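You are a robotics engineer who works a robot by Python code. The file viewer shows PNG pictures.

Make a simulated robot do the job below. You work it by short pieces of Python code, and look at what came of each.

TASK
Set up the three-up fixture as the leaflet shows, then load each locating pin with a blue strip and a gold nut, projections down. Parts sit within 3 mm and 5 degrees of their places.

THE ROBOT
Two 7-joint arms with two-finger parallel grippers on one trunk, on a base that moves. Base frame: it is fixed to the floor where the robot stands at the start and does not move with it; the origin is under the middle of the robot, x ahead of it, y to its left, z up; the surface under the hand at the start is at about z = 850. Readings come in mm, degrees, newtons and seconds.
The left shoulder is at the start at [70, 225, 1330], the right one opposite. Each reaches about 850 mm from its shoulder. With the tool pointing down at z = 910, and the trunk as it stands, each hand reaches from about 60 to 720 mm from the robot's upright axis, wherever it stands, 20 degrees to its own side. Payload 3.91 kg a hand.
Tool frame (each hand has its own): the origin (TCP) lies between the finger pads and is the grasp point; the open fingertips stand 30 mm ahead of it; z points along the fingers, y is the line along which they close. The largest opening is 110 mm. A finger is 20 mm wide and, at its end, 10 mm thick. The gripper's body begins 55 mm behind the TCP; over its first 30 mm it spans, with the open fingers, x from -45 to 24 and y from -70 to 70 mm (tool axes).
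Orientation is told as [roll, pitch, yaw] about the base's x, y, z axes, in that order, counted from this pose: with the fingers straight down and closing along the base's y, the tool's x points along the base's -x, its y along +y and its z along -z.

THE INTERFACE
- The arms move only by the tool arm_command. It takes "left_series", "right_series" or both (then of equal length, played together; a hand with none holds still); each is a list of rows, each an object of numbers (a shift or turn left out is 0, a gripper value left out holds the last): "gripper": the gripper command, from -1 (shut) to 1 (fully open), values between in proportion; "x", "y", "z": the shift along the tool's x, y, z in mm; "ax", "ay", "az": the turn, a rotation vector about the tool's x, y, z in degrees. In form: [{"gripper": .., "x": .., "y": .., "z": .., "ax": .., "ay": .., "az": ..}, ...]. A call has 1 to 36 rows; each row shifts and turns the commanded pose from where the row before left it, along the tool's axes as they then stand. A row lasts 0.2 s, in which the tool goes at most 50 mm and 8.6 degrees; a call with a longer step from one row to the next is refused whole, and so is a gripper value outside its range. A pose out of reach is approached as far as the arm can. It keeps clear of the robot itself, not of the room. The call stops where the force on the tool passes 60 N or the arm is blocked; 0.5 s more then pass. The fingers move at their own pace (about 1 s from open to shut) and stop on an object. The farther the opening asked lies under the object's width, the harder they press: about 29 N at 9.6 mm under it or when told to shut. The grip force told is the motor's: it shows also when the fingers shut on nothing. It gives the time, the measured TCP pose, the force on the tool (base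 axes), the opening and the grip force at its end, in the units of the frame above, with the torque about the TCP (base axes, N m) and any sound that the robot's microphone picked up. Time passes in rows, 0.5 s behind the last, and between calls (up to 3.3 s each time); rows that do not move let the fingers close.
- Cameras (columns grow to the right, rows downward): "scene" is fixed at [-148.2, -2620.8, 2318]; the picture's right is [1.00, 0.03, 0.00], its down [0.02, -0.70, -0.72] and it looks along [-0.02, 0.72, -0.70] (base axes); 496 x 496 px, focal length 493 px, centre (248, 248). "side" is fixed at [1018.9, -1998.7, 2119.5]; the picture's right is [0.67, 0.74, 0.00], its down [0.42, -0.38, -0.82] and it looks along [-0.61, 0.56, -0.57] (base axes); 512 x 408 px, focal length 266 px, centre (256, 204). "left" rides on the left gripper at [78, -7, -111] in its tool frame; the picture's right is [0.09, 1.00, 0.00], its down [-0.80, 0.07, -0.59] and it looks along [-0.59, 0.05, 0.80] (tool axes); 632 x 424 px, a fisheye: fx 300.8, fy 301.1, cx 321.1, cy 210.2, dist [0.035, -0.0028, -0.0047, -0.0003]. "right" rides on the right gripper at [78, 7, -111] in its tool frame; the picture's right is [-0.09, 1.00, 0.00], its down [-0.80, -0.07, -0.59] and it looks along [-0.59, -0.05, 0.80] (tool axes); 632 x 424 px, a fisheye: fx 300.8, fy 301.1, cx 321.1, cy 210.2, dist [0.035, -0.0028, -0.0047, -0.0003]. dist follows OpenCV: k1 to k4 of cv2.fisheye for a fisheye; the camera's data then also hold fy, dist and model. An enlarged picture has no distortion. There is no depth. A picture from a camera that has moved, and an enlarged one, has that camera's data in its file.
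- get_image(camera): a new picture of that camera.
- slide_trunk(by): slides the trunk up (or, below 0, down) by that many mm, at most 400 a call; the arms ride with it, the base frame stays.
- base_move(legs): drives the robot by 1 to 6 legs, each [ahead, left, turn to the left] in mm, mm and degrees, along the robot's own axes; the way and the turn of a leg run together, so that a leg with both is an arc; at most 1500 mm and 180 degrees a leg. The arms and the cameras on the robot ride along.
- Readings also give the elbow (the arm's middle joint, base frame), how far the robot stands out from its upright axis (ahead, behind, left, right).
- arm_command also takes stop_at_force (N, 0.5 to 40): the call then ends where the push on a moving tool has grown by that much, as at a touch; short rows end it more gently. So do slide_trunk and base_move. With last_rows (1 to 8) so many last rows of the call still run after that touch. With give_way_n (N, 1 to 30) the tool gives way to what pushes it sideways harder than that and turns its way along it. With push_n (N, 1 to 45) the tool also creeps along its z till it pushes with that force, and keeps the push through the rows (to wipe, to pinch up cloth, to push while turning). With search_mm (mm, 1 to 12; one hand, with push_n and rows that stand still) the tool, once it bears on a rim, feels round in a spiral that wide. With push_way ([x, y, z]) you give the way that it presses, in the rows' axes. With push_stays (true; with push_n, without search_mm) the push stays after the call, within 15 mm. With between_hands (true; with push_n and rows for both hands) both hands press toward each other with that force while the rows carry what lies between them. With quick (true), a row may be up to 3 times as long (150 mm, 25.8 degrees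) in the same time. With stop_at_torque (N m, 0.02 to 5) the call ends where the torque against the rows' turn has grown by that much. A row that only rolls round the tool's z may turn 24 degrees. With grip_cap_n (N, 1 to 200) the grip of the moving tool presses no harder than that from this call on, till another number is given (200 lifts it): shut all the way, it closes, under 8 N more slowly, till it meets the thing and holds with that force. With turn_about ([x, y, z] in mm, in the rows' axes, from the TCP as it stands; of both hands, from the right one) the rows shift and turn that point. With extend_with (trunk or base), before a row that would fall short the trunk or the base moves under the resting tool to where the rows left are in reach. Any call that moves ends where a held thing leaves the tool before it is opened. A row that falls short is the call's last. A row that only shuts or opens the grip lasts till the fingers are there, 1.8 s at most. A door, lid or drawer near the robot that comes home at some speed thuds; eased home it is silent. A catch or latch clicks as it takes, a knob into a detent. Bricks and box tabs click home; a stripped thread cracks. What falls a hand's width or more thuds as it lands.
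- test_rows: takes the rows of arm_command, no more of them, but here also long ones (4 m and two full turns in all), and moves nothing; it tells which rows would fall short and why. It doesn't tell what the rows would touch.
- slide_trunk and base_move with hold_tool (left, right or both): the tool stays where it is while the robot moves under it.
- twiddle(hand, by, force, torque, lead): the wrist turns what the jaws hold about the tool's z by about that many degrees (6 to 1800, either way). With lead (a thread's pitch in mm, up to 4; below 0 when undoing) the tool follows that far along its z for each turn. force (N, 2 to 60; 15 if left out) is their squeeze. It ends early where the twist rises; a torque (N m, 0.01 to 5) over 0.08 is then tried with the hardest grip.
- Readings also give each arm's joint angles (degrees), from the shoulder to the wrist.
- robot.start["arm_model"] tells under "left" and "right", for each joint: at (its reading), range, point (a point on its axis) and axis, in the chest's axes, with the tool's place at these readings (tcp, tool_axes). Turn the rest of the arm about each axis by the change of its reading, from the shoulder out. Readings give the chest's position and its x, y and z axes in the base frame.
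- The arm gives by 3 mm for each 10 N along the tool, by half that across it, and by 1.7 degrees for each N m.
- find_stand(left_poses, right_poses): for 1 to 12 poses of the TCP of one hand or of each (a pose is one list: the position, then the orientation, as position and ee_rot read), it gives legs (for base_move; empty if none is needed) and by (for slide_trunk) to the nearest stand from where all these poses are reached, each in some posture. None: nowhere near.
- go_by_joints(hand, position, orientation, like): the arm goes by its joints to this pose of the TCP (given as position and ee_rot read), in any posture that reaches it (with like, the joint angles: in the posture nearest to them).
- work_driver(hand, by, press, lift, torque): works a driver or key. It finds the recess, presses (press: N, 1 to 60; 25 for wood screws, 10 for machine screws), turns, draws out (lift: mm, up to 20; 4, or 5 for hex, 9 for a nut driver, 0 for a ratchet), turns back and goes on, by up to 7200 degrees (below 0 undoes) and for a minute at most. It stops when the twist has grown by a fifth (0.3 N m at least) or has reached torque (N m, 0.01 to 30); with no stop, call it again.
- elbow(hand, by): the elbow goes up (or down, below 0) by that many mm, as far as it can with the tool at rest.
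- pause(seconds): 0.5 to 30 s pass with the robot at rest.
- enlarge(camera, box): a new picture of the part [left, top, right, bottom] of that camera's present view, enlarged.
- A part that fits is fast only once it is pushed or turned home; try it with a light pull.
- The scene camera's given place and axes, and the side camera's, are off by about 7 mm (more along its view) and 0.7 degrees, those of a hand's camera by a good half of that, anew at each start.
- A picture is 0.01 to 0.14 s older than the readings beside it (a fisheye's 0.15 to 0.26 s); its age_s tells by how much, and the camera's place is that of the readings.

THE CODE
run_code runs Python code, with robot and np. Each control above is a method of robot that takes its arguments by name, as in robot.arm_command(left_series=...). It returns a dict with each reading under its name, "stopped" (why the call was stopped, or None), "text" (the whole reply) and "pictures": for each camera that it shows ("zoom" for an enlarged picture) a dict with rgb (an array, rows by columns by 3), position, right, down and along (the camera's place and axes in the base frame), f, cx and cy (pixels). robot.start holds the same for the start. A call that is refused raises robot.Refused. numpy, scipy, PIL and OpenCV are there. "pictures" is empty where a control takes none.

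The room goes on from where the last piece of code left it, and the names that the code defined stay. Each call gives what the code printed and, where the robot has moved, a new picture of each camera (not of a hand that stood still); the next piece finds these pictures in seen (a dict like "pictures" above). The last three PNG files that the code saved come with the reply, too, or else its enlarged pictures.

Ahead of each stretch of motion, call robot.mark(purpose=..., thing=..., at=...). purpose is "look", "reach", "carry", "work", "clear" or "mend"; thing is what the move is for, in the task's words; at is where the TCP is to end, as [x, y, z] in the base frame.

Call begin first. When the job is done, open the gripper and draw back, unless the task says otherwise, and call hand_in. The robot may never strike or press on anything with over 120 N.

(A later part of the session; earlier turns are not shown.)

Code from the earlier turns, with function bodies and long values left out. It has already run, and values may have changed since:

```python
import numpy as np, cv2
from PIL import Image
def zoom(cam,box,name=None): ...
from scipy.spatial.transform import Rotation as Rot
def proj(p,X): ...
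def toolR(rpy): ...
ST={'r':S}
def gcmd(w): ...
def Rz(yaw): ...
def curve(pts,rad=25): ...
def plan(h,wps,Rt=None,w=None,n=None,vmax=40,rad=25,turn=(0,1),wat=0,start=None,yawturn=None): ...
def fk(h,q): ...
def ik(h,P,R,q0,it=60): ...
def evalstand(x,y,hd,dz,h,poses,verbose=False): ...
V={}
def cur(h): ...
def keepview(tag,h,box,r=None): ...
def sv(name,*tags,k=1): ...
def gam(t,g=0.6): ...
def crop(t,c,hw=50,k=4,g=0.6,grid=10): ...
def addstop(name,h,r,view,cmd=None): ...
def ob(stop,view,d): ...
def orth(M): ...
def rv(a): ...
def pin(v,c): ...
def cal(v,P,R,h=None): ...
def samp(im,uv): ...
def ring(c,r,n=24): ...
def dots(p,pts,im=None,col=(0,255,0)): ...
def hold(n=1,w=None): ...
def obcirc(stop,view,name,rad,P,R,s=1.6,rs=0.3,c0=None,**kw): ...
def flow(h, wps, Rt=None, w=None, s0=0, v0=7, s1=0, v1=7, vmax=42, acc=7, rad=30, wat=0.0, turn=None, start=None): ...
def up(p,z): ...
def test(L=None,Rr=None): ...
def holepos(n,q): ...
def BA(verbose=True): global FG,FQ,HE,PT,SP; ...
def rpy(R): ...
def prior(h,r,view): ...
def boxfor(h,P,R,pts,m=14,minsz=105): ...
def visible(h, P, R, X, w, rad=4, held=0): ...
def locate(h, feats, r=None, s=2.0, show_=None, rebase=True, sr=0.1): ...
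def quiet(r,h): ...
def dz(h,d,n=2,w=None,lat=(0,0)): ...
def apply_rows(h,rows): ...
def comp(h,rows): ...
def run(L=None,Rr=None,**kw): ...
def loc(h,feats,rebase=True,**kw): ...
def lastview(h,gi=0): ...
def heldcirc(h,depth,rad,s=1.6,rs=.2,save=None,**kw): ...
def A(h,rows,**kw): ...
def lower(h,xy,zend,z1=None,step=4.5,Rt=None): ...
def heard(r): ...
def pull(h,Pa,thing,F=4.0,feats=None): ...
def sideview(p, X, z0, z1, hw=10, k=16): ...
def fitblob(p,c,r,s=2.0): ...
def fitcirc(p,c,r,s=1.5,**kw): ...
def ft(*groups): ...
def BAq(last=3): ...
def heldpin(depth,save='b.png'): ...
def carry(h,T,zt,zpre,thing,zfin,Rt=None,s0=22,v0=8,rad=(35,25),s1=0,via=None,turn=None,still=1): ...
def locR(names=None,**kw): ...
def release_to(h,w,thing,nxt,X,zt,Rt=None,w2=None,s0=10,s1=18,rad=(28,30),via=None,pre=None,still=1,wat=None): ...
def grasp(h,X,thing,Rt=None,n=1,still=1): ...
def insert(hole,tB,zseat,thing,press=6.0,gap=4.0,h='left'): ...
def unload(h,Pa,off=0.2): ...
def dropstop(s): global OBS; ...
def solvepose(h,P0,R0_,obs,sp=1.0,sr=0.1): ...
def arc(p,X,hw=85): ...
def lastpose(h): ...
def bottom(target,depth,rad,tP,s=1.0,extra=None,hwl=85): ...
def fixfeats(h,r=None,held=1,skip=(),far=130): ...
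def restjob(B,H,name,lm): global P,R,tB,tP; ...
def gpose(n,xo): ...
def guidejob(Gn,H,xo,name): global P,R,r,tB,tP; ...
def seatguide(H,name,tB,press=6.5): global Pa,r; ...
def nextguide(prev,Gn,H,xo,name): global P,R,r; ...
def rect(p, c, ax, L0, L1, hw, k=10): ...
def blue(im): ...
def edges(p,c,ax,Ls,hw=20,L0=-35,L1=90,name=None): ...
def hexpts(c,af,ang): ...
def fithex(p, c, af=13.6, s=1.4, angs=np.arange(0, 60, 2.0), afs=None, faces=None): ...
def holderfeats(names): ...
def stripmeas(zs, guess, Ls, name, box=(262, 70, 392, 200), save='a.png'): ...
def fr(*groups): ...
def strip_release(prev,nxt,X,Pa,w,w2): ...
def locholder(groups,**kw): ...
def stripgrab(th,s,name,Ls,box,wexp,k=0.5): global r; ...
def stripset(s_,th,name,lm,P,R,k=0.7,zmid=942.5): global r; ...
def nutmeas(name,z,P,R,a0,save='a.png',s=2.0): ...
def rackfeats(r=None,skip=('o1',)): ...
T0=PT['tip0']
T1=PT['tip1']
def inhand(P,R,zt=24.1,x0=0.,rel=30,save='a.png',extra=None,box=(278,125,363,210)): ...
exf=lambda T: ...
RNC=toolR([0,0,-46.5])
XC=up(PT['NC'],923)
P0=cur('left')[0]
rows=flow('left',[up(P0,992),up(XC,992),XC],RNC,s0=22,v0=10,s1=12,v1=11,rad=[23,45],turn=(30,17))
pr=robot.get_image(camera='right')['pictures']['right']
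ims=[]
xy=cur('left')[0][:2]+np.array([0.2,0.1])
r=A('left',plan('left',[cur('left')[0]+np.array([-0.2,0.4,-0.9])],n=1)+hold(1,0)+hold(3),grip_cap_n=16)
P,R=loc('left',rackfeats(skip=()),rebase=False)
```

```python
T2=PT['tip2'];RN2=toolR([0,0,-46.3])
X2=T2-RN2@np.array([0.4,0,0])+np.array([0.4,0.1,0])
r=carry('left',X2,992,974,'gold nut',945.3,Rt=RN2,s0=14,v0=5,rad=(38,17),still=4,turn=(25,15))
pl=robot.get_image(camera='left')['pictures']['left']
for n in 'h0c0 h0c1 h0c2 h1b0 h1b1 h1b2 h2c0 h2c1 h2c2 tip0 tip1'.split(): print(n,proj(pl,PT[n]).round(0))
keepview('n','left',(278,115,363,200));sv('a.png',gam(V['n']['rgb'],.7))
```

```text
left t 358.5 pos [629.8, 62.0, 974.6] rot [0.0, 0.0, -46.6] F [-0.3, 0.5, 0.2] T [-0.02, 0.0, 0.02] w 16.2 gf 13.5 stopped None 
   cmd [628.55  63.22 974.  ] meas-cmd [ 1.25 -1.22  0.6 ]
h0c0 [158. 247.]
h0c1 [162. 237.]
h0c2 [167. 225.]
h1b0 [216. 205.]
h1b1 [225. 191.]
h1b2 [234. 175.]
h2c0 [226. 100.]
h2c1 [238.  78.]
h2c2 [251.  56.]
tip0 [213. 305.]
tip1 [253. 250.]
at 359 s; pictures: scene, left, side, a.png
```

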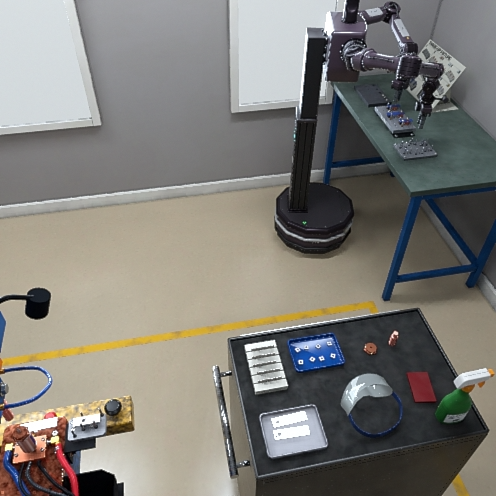

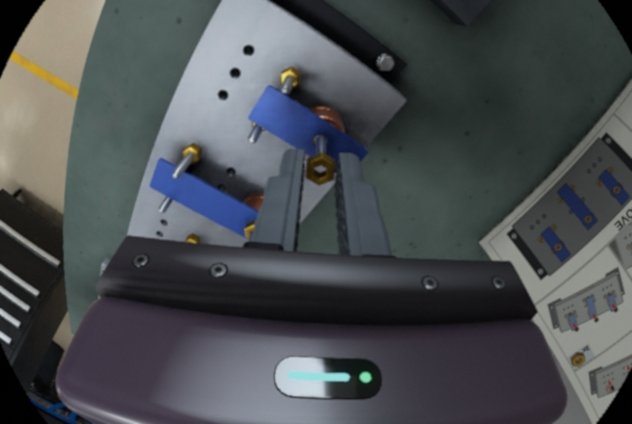

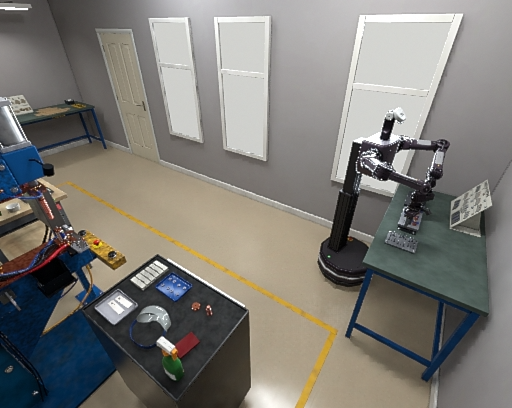

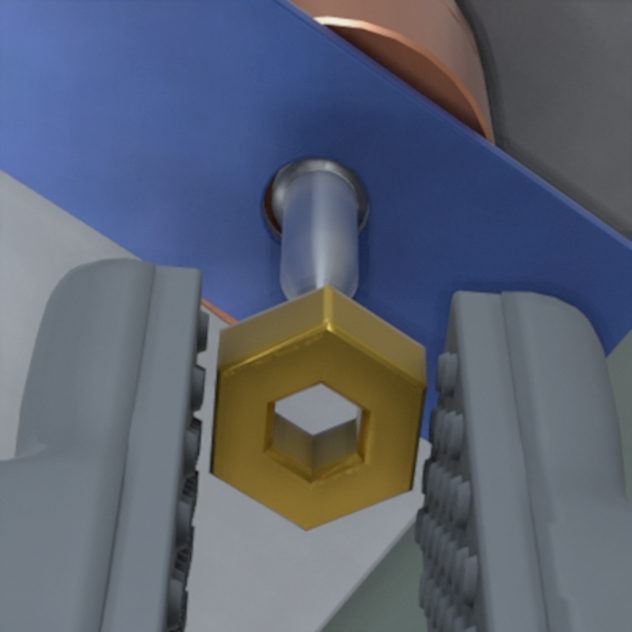

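```python
F2=fr('h2c0 h2c1 h2c2','h1b2')
P,R=loc('left',F2,rebase=False,show_='b.png',s=1.8)
c,a=inhand(P,R,zt=25.0,x0=0.5,extra=exf(T2),box=(278,115,363,200));print('nut-pin',(c-T2))
```

```text
L119 true [629.03  62.1  974.67] rpy [  0.     0.06 -46.56] true-cmd [ 0.48 -1.13  0.67] true-read [-0.13  0.1  -0.15] res px [0.2 0.2 0.1 0.6]
nut [628.6   62.45 949.67] heading 43.3 af 14.66 in tool [ 0.53 -0.07 25.  ]
nut-pin [ 0.72 -0.96 14.32]
at 359 s; pictures: b.png, a.png
```

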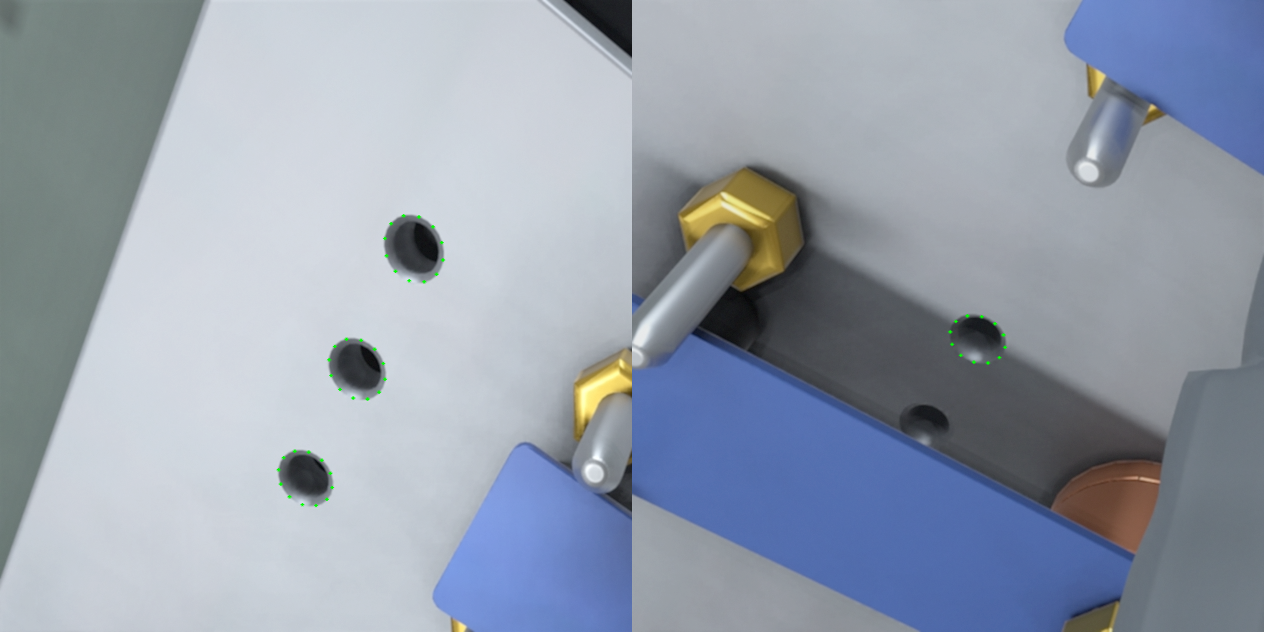

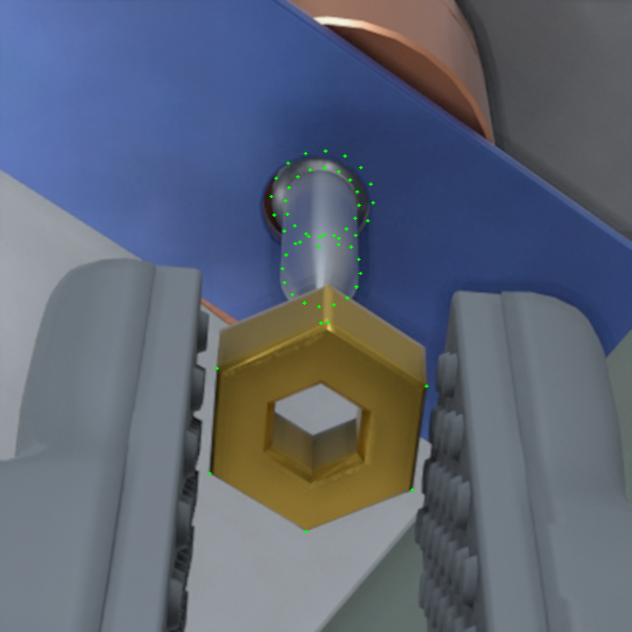

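```python
xy=cur('left')[0][:2]+np.array([-0.55,0.55])
rows=lower('left',xy,947.6,z1=971,step=3.3)+[dict(z=1.2),dict(z=0.9),dict(z=0.6)]
r=A('left',rows+hold(3),stop_at_force=3)
print(r['stopped'],r.get('left_mean force'))
P,R=loc('left',fr('h2c0 h2c1 h2c2','h1b2'),rebase=False,s=1.8,show_='b.png')
c,a=inhand(P,R,zt=25.0,x0=0.5,extra=[T2[None]]);print('nut-pin',(c-T2))
```

```text
left t 361.9 pos [627.5, 62.4, 946.5] rot [0.0, 0.0, -46.6] F [0.4, 0.1, -0.1] T [-0.05, 0.02, 0.01] w 16.2 gf 14.2 stopped None 
   cmd [628.    63.77 944.9 ] meas-cmd [-0.5  -1.37  1.6 ]
None [0.18, -0.28, 0.16]
L120 true [628.14  62.8  945.75] rpy [  0.04   0.09 -46.55] true-cmd [ 0.14 -0.97  0.85] true-read [0.63 0.67 0.1 ] res px [0.2 0.2 0.3 0.6]
nut [627.71  63.18 920.75] heading 42.3 af 14.82 in tool [ 0.52 -0.07 25.  ]
nut-pin [ -0.16  -0.24 -14.6 ]
at 362 s; pictures: scene, left, side, b.png, a.png
```

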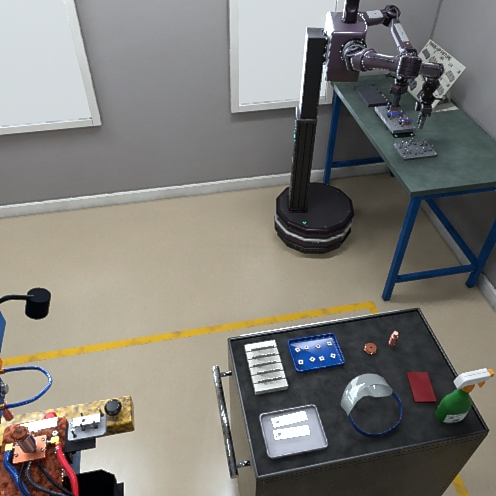

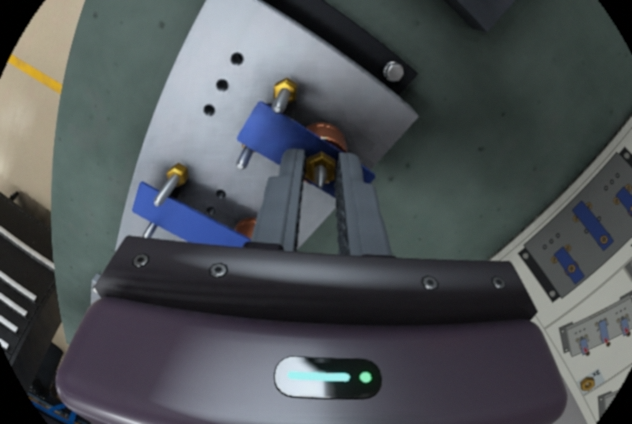

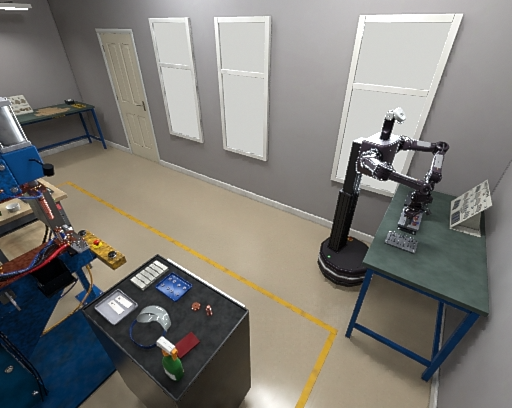

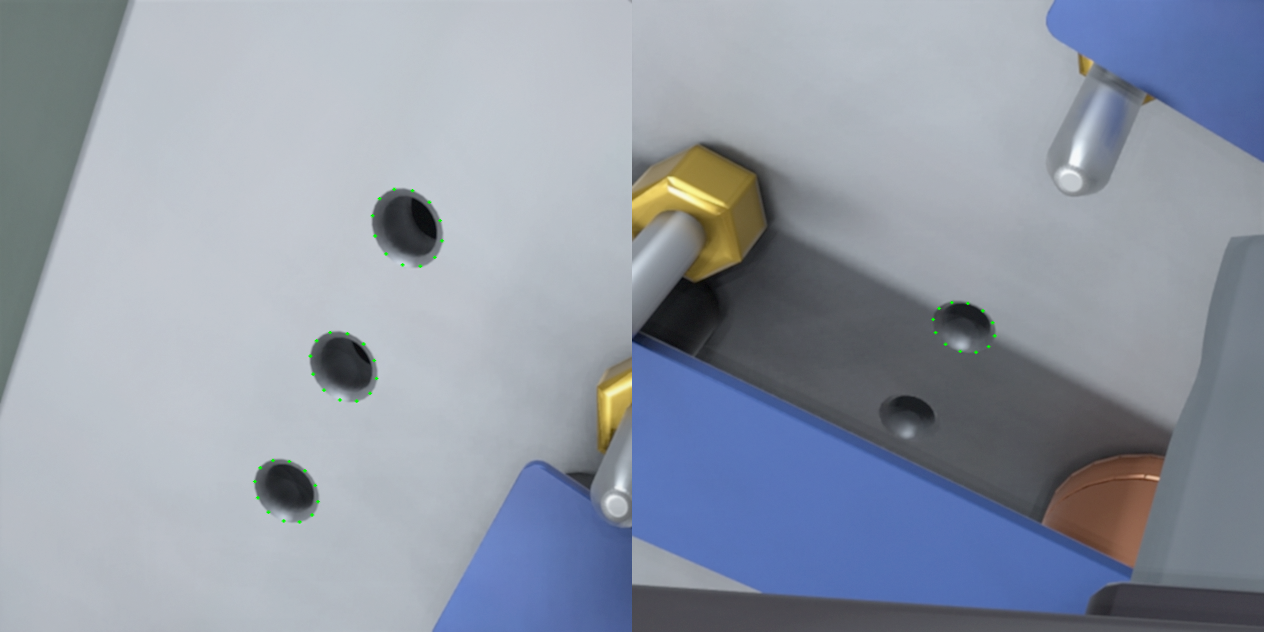

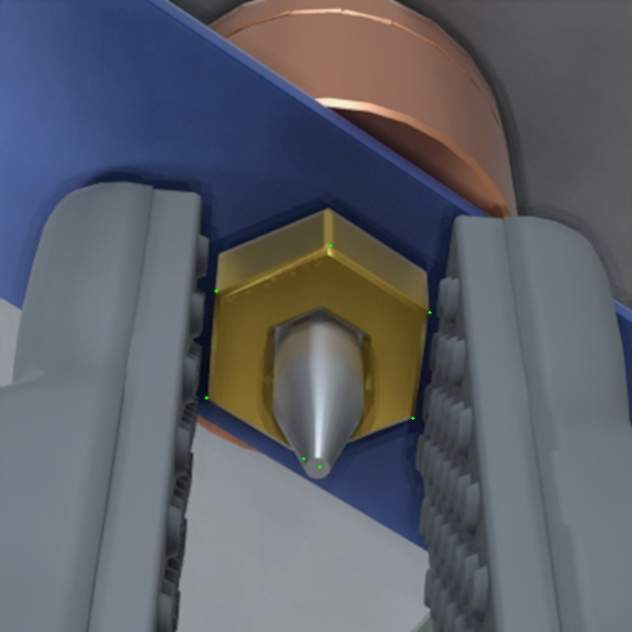

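```python
r=A('left',[dict(z=0.5),dict(z=0.4)]+hold(2),stop_at_force=2.5)
print(r['stopped'],r.get('left_mean force'))
robot.mark(purpose='clear',thing='gold nut',at=[560.,150.,1030.])
r=A('left',hold(1,24)+hold(1))
P,R=loc('left',fr('h2c0 h2c1 h2c2','h1b2'),rebase=False,s=1.8)
c,a=inhand(P,R,zt=P[2]-920.3,x0=0.5,extra=[T2[None]]);print('nut-pin',(c-T2))
```

```text
left t 363.4 pos [627.9, 62.0, 944.4] rot [0.1, -0.1, -46.6] F [2.1, 0.1, 0.6] T [-0.01, -0.08, 0.0] w 16.2 gf 13.8 stopped None 
   cmd [628.    63.77 944.  ] meas-cmd [-0.1  -1.77  0.4 ]
None [1.37, -0.51, 0.48]
left t 364.6 pos [626.8, 63.3, 944.9] rot [0.0, 0.0, -46.6] F [-1.0, 0.5, 0.6] T [0.03, 0.01, 0.01] w 24.0 gf 0.1 stopped None 
   cmd [628.    63.77 944.  ] meas-cmd [-1.2  -0.47  0.9 ]
L121 true [626.25  63.72 944.29] rpy [  0.06   0.04 -46.57] true-cmd [-1.75 -0.05  0.29] true-read [ 0.    0.62 -0.1 ] res px [0.2 0.1 0.2 0.5]
nut [627.35  63.51 920.3 ] heading 42.4 af 14.79 in tool [-0.92  0.63 23.98]
nut-pin [ -0.52   0.1  -15.05]
at 365 s; pictures: scene, left, side, a.png
```

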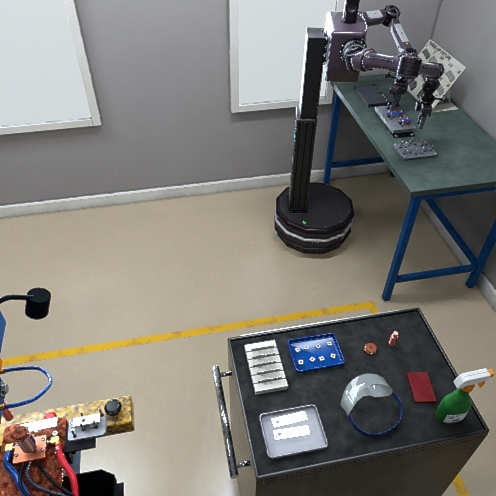

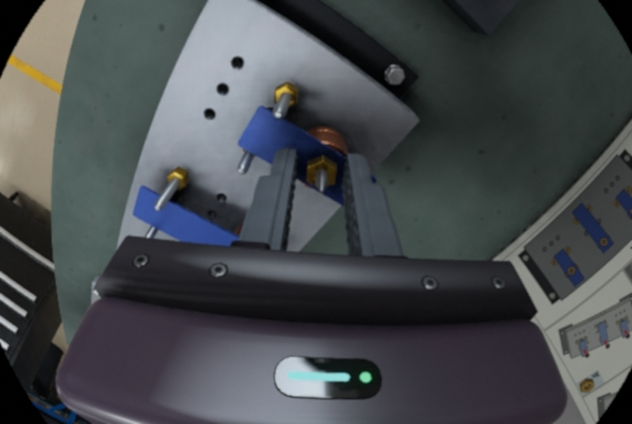

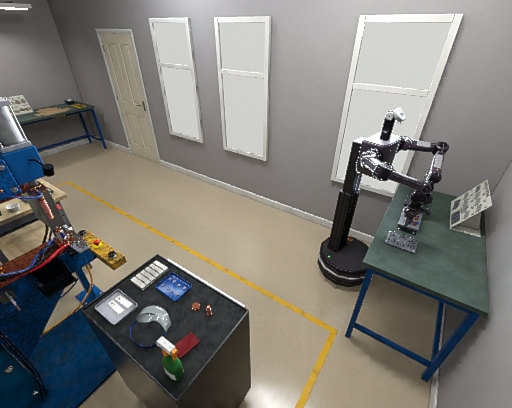

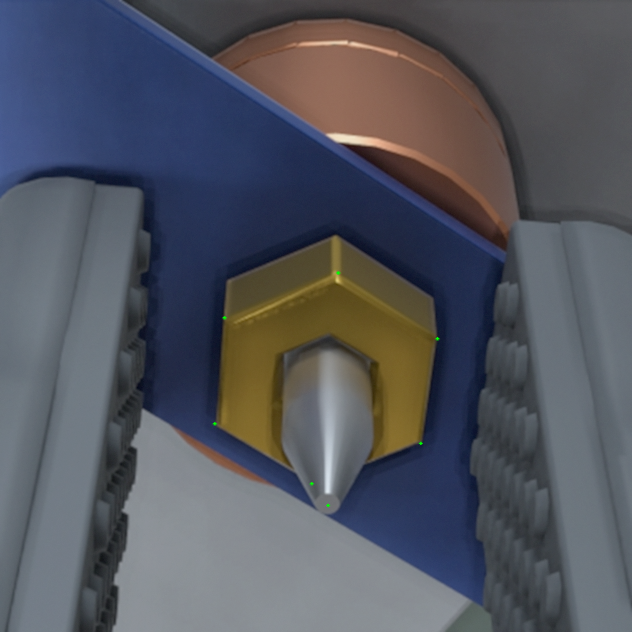

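```python
P0=cur('left')[0];XE=np.array([570.,170.,1055.])
rows=flow('left',[up(P0,1005),XE],toolR([0,0,-12]),w=60,s0=22,v0=10,rad=[33],wat=45,turn=(30,0));test(L=rows)
robot.mark(purpose='clear',thing='gold nut',at=list(XE))
r=A('left',rows+hold(3))
pl=robot.get_image(camera='left')['pictures']['left'];pr=robot.get_image(camera='right')['pictures']['right']
for cam,p_ in(('left',pl),('right',pr)):
    ims=[]
    for i,T in enumerate((T0,T1,T2)):
        uv=proj(p_,up(T,917));keepview(f'fin_{cam}{i}',cam,(uv[0]-22,uv[1]-22,uv[0]+22,uv[1]+22));ims.append(gam(V[f'fin_{cam}{i}']['rgb'],.7))
    sv('a.png' if cam=='left' else 'b.png',*ims)
uv=proj(pl,np.array([PT[n] for n in('h0c0','h2c2','tip0','tip2')]));m=uv.mean(0);d=np.abs(uv-m).max()+22
keepview('finL','left',(max(0,m[0]-d),max(0,m[1]-d),m[0]+d,m[1]+d));keepview('finR','right',(40,110,190,240))
a_,b_=gam(V['finL']['rgb'],.7),gam(V['finR']['rgb'],.7);hh=max(a_.shape[0],b_.shape[0])
sv('c.png',*[np.pad(x,((0,hh-x.shape[0]),(0,0),(0,0))) for x in(a_,b_)])
```

```text
left t 368.0 pos [570.1, 170.3, 1056.5] rot [0.0, 0.0, -12.2] F [0.4, 0.5, -0.1] T [-0.03, 0.0, -0.04] w 60.2 gf 0.1 stopped None 
   cmd [ 570.  170. 1055.] meas-cmd [0.1 0.3 1.5]
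at 368 s; pictures: scene, left, side, a.png, b.png, c.png
```

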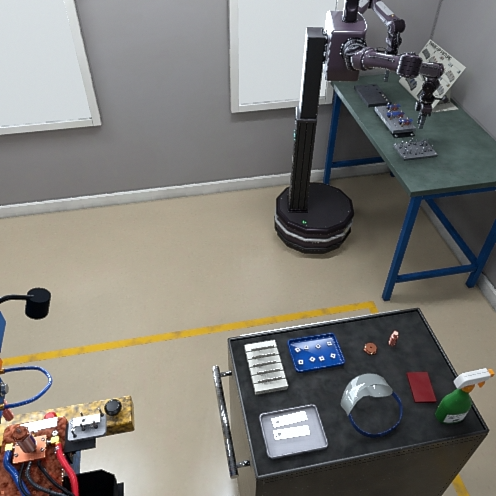

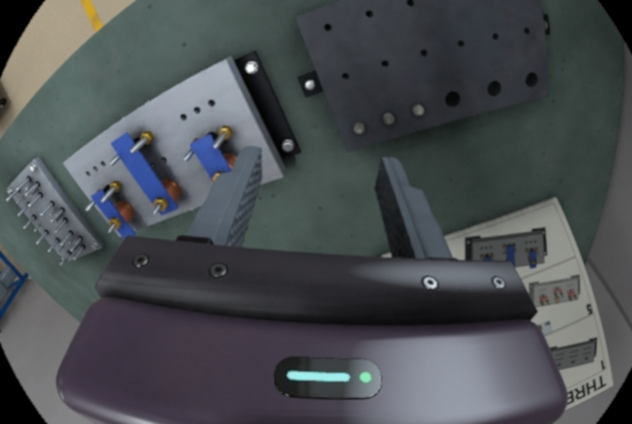

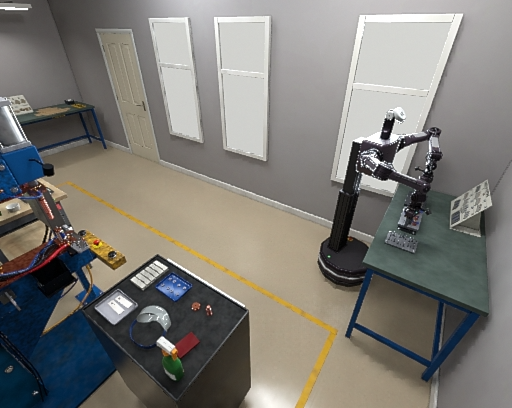

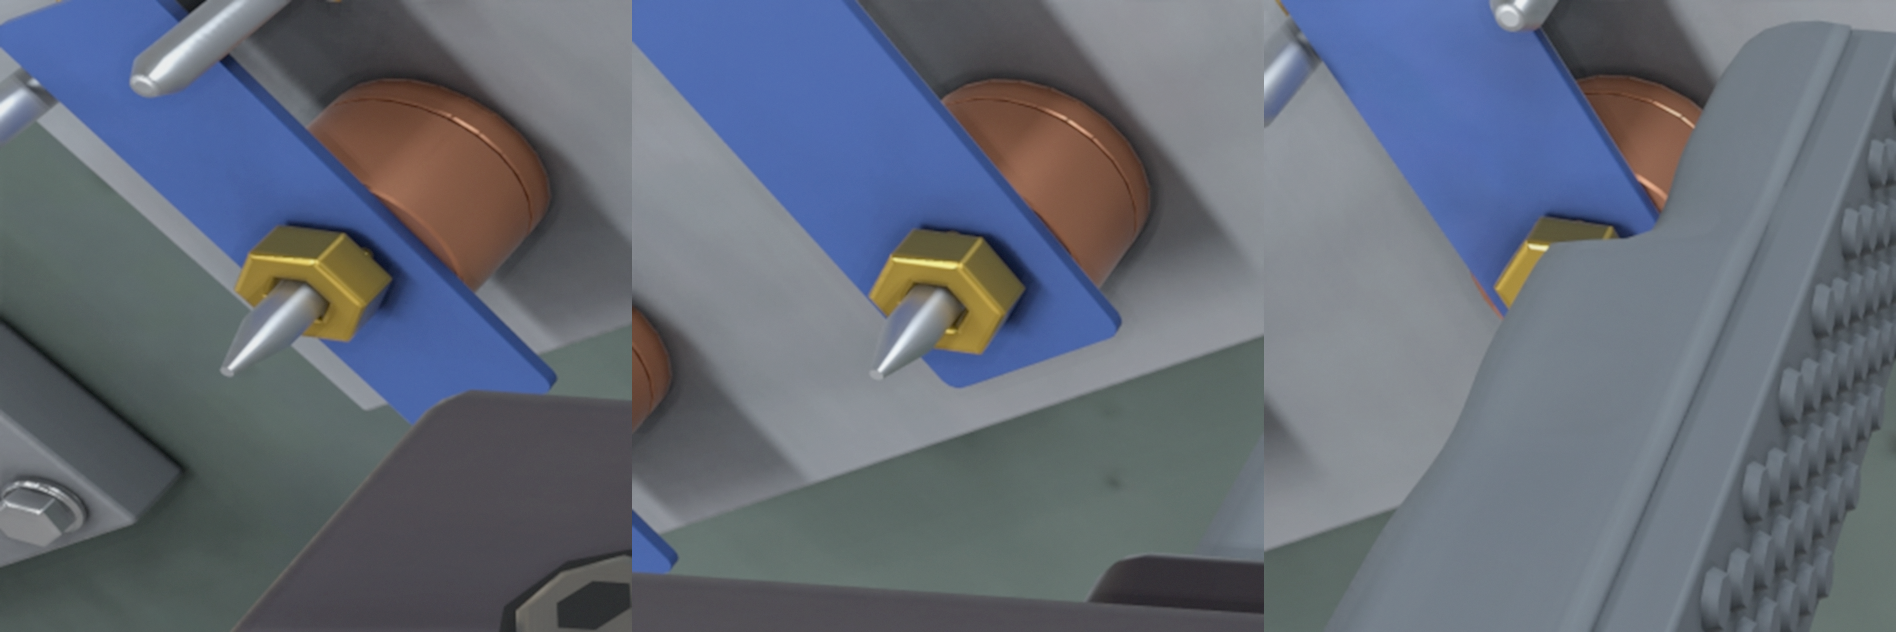

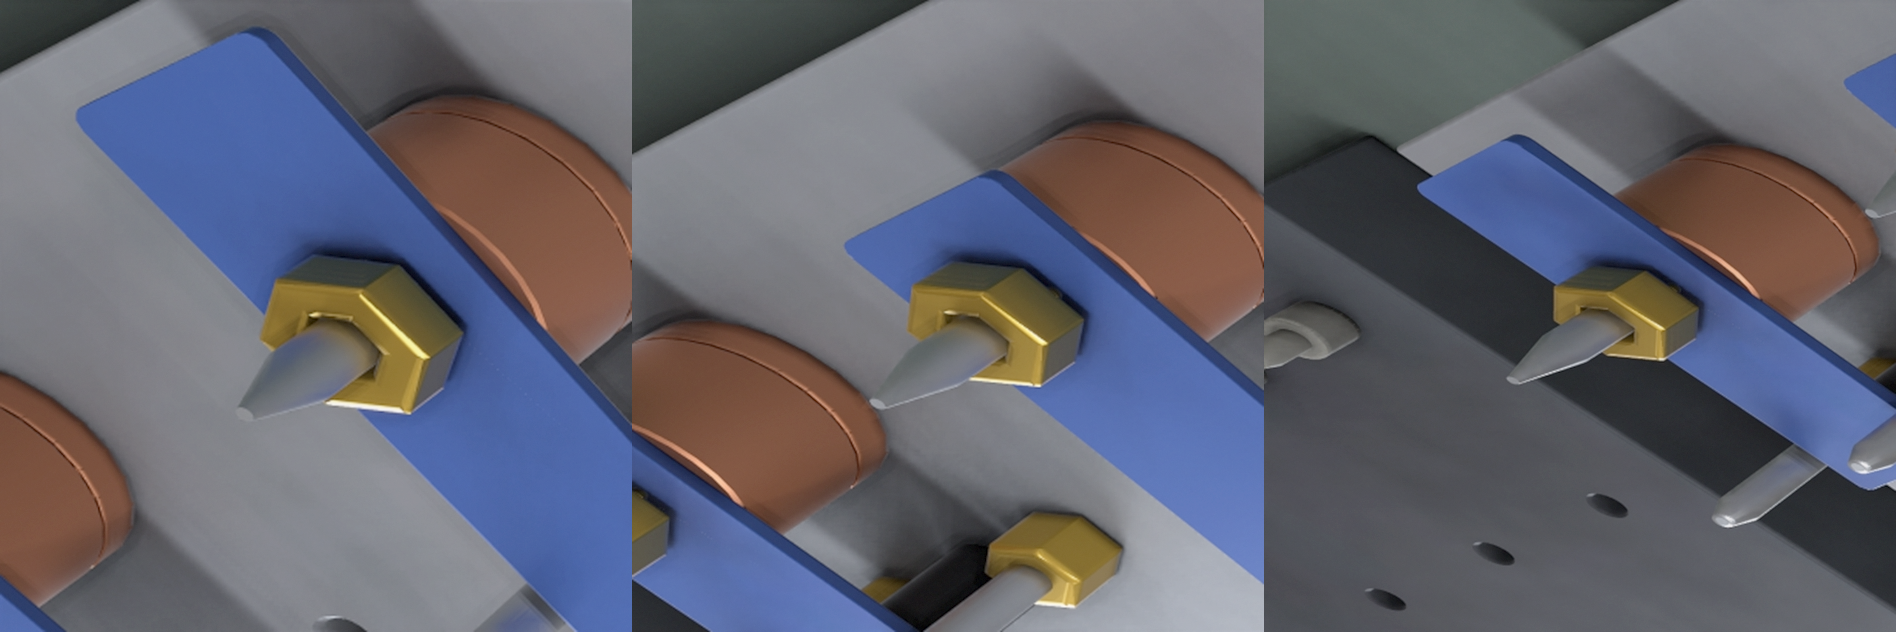

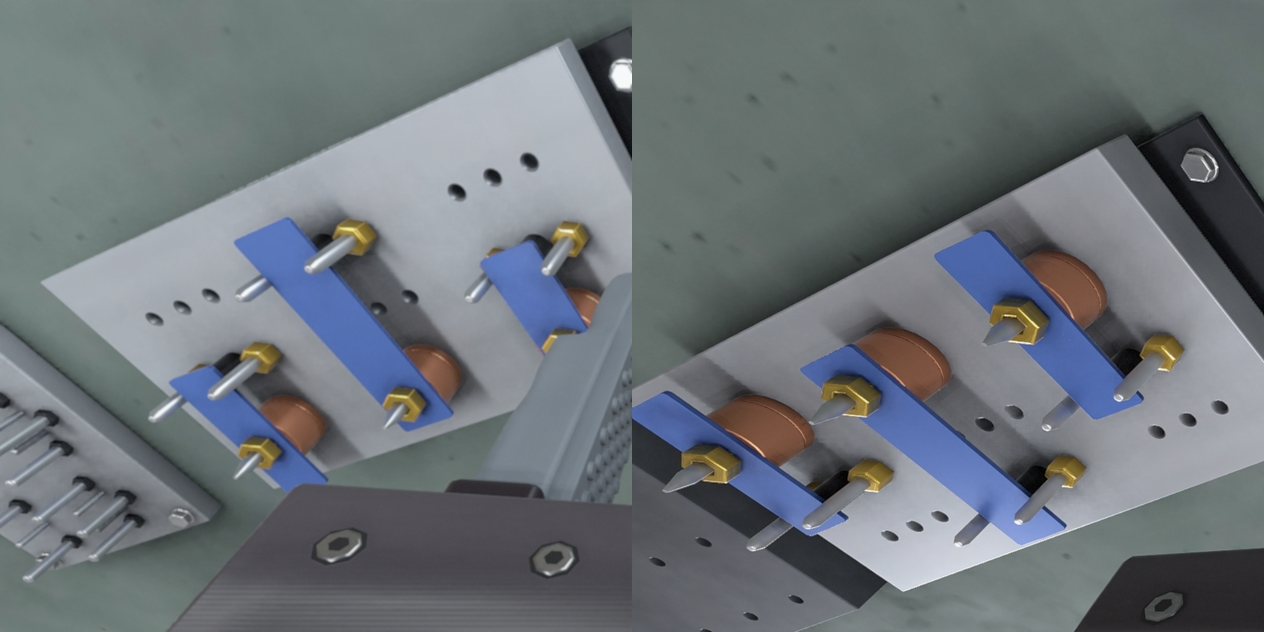

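```python
PLf,RLf=loc('left',fr('h0c0 h0c1 h0c2','h2c0 h2c1 h2c2','h1b2'),rebase=False,s=2.5)
rr=ST['r']
PRf,RRf=locate('right',fr('h0c0 h0c1 h0c2','h2c0 h2c1 h2c2','h1b0'),rebase=False,s=3)
from scipy.optimize import minimize
ims=[];ims2=[]
def hexedges(x,H=6.0,af=14.75,n=9):
    Rm=Rot.from_rotvec([np.radians(x[4]),np.radians(x[5]),0]).as_matrix()
    C=(hexpts([0,0,0],af,x[3]))@Rm.T+x[:3];return C,C-H*Rm[:,2]
for i,T in enumerate((T0,T1,T2)):
    pL=cal(f'fin_left{i}',PLf,RLf);pR=cal(f'fin_right{i}',PRf,RRf)
    C,B=hexedges(np.r_[up(T,920.3),43.35,0,0])
    ims.append(dots(pL,np.vstack([C,B,T[None]])));ims2.append(dots(pR,np.vstack([C,B,T[None]])))
sv('a.png',*ims);sv('b.png',*ims2)
z=zoom('left',(450,205,570,290));Image.fromarray(gam(z['rgb'],.8)).rotate(180).save('c.png')
```

```text
L122 true [ 569.39  170.4  1056.34] rpy [  0.02   0.   -12.26] true-cmd [-0.61  0.4   1.34] true-read [0.34 0.53 0.3 ] res px [0.2 0.2 0.2 0.4 0.2 0.2 0.1]
R123 true [ 670.12 -309.25 1028.62] rpy [ -0.04  -0.   175.96] true-cmd [ 0.12  0.75 -1.38] true-read [ 0.34 -0.56 -0.4 ] res px [0.3 0.1 0.2 0.1 0.2 0.2 0.2]
at 368 s; pictures: a.png, b.png, c.png
```

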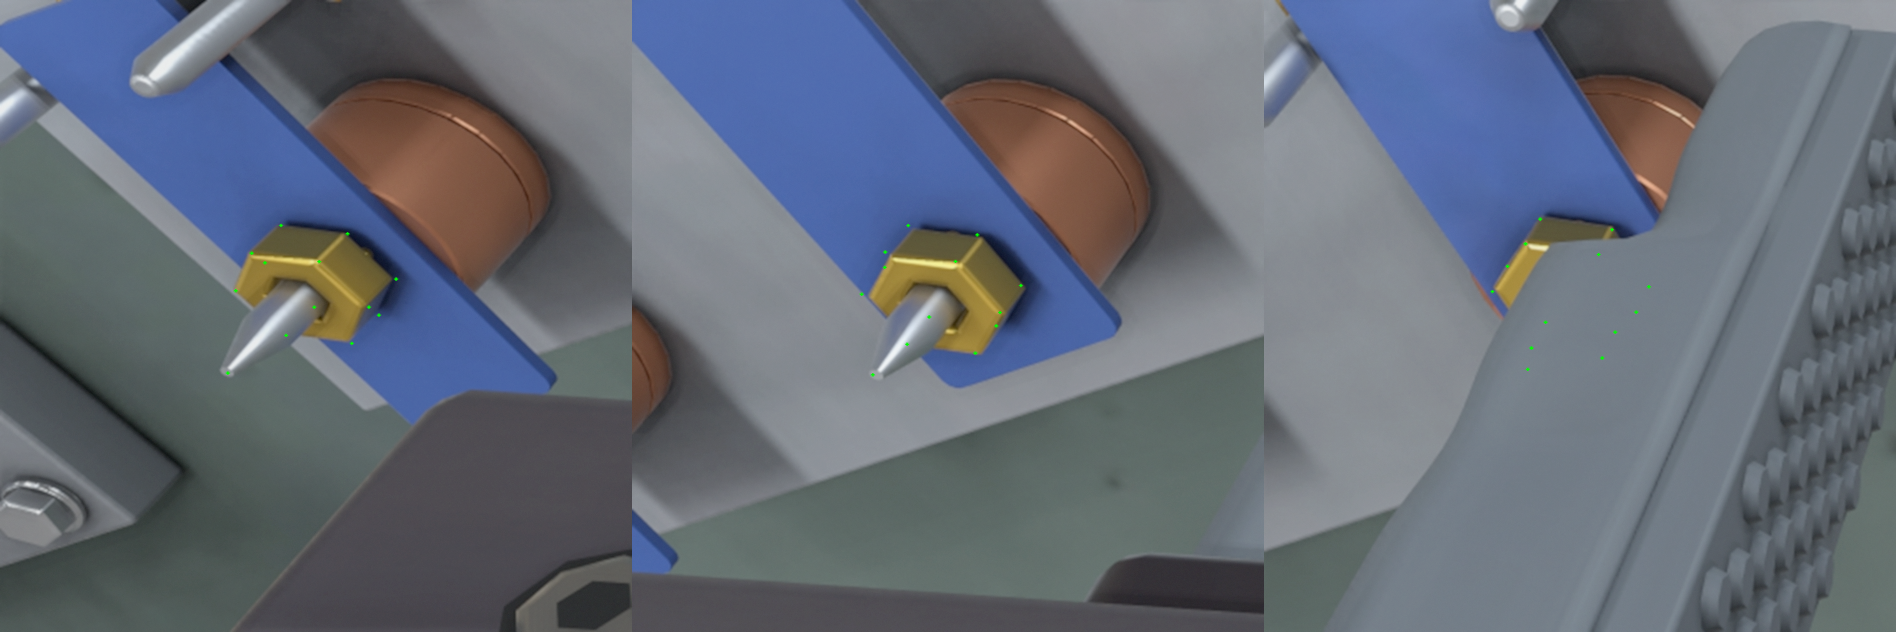

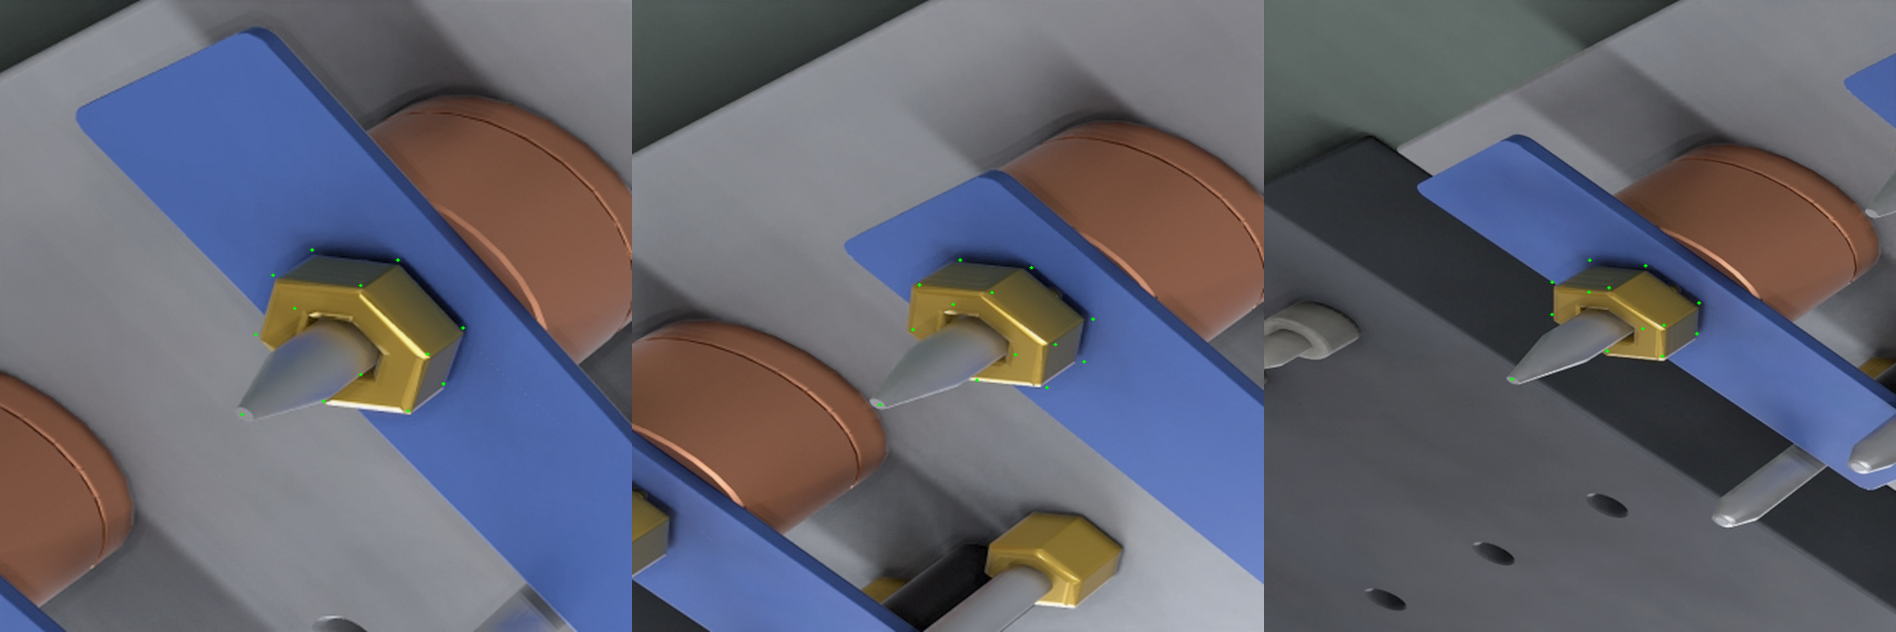

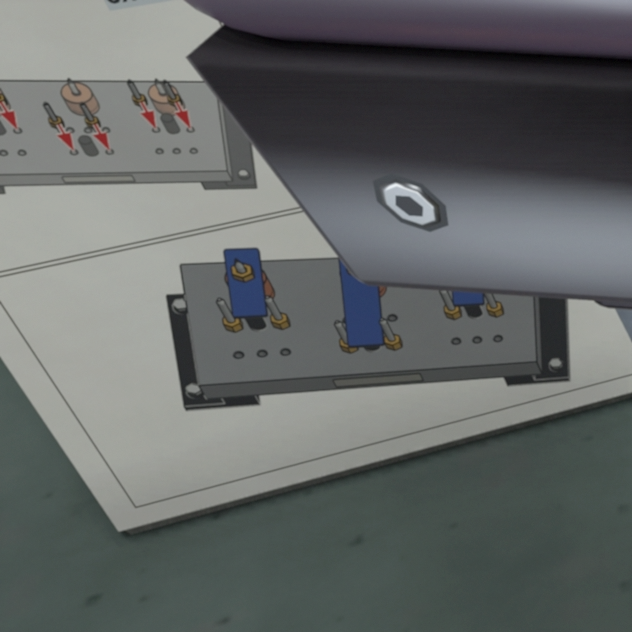

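```python
from scipy.optimize import least_squares
def fitn(i,T,obs):
    ps={'L':cal(f'fin_left{i}',PLf,RLf),'R':cal(f'fin_right{i}',PRf,RRf)}
    x0=np.r_[up(T,920.3),43.35,0,0,5.6]
    C,B=hexedges(x0[:6],x0[6]);idx=[]
    for v,k,uv in obs: idx.append(np.argmin(np.linalg.norm(proj(ps[v],C if k=='t' else B)-uv,axis=1)))
    def f(x):
        C,B=hexedges(x[:6],x[6]);return np.concatenate([proj(ps[v],(C if k=='t' else B)[j])-uv for (v,k,uv),j in zip(obs,idx)])
    s=least_squares(f,x0);print(i,'offset',s.x[:2]-T[:2],'top z',s.x[2].round(2),'heading',s.x[3].round(1),'tilt',s.x[4:6].round(1),'H',s.x[6].round(1),'rms px',np.sqrt((s.fun**2).mean()).round(1))
o=lambda v,k,*l:[(v,k,np.array(u,float)) for u in l]
fitn(1,T1,o('L','t',(259,259),(324,264),(370,315),(346,353),(238,299))+o('L','b',(287,229),(348,236),(393,288))+o('R','t',(281,283),(354,293),(414,345),(408,386),(276,329))+o('R','b',(318,262),(390,268),(451,318),(447,359)))
fitn(0,T0,o('L','t',(250,253),(317,260),(365,305),(348,341),(235,289))+o('L','b',(283,226),(346,233),(391,277))+o('R','t',(277,279),(362,290),(430,359),(411,414),(261,338))+o('R','b',(315,255),(398,264),(464,331),(446,387)))
fitn(2,T2,o('R','t',(291,283),(345,289),(402,327),(400,360),(290,315))+o('R','b',(327,265),(382,269),(434,305),(433,336))+o('L','t',(263,244),(230,291))+o('L','b',(281,216),(349,226)))
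```

```text
1 offset [0.31 0.58] top z 920.52 heading 43.8 tilt [ 0.5 -0.2] H 6.0 rms px 2.3
0 offset [-0.42 -0.07] top z 920.35 heading 43.0 tilt [-0.3 -0.8] H 5.9 rms px 1.5
2 offset [-0.39  0.37] top z 920.2 heading 43.5 tilt [-0.   0.9] H 5.8 rms px 1.7
at 368 s; pictures: none, as the robot has not moved
```

Request:
hand_in()

```text
Handed in.
```

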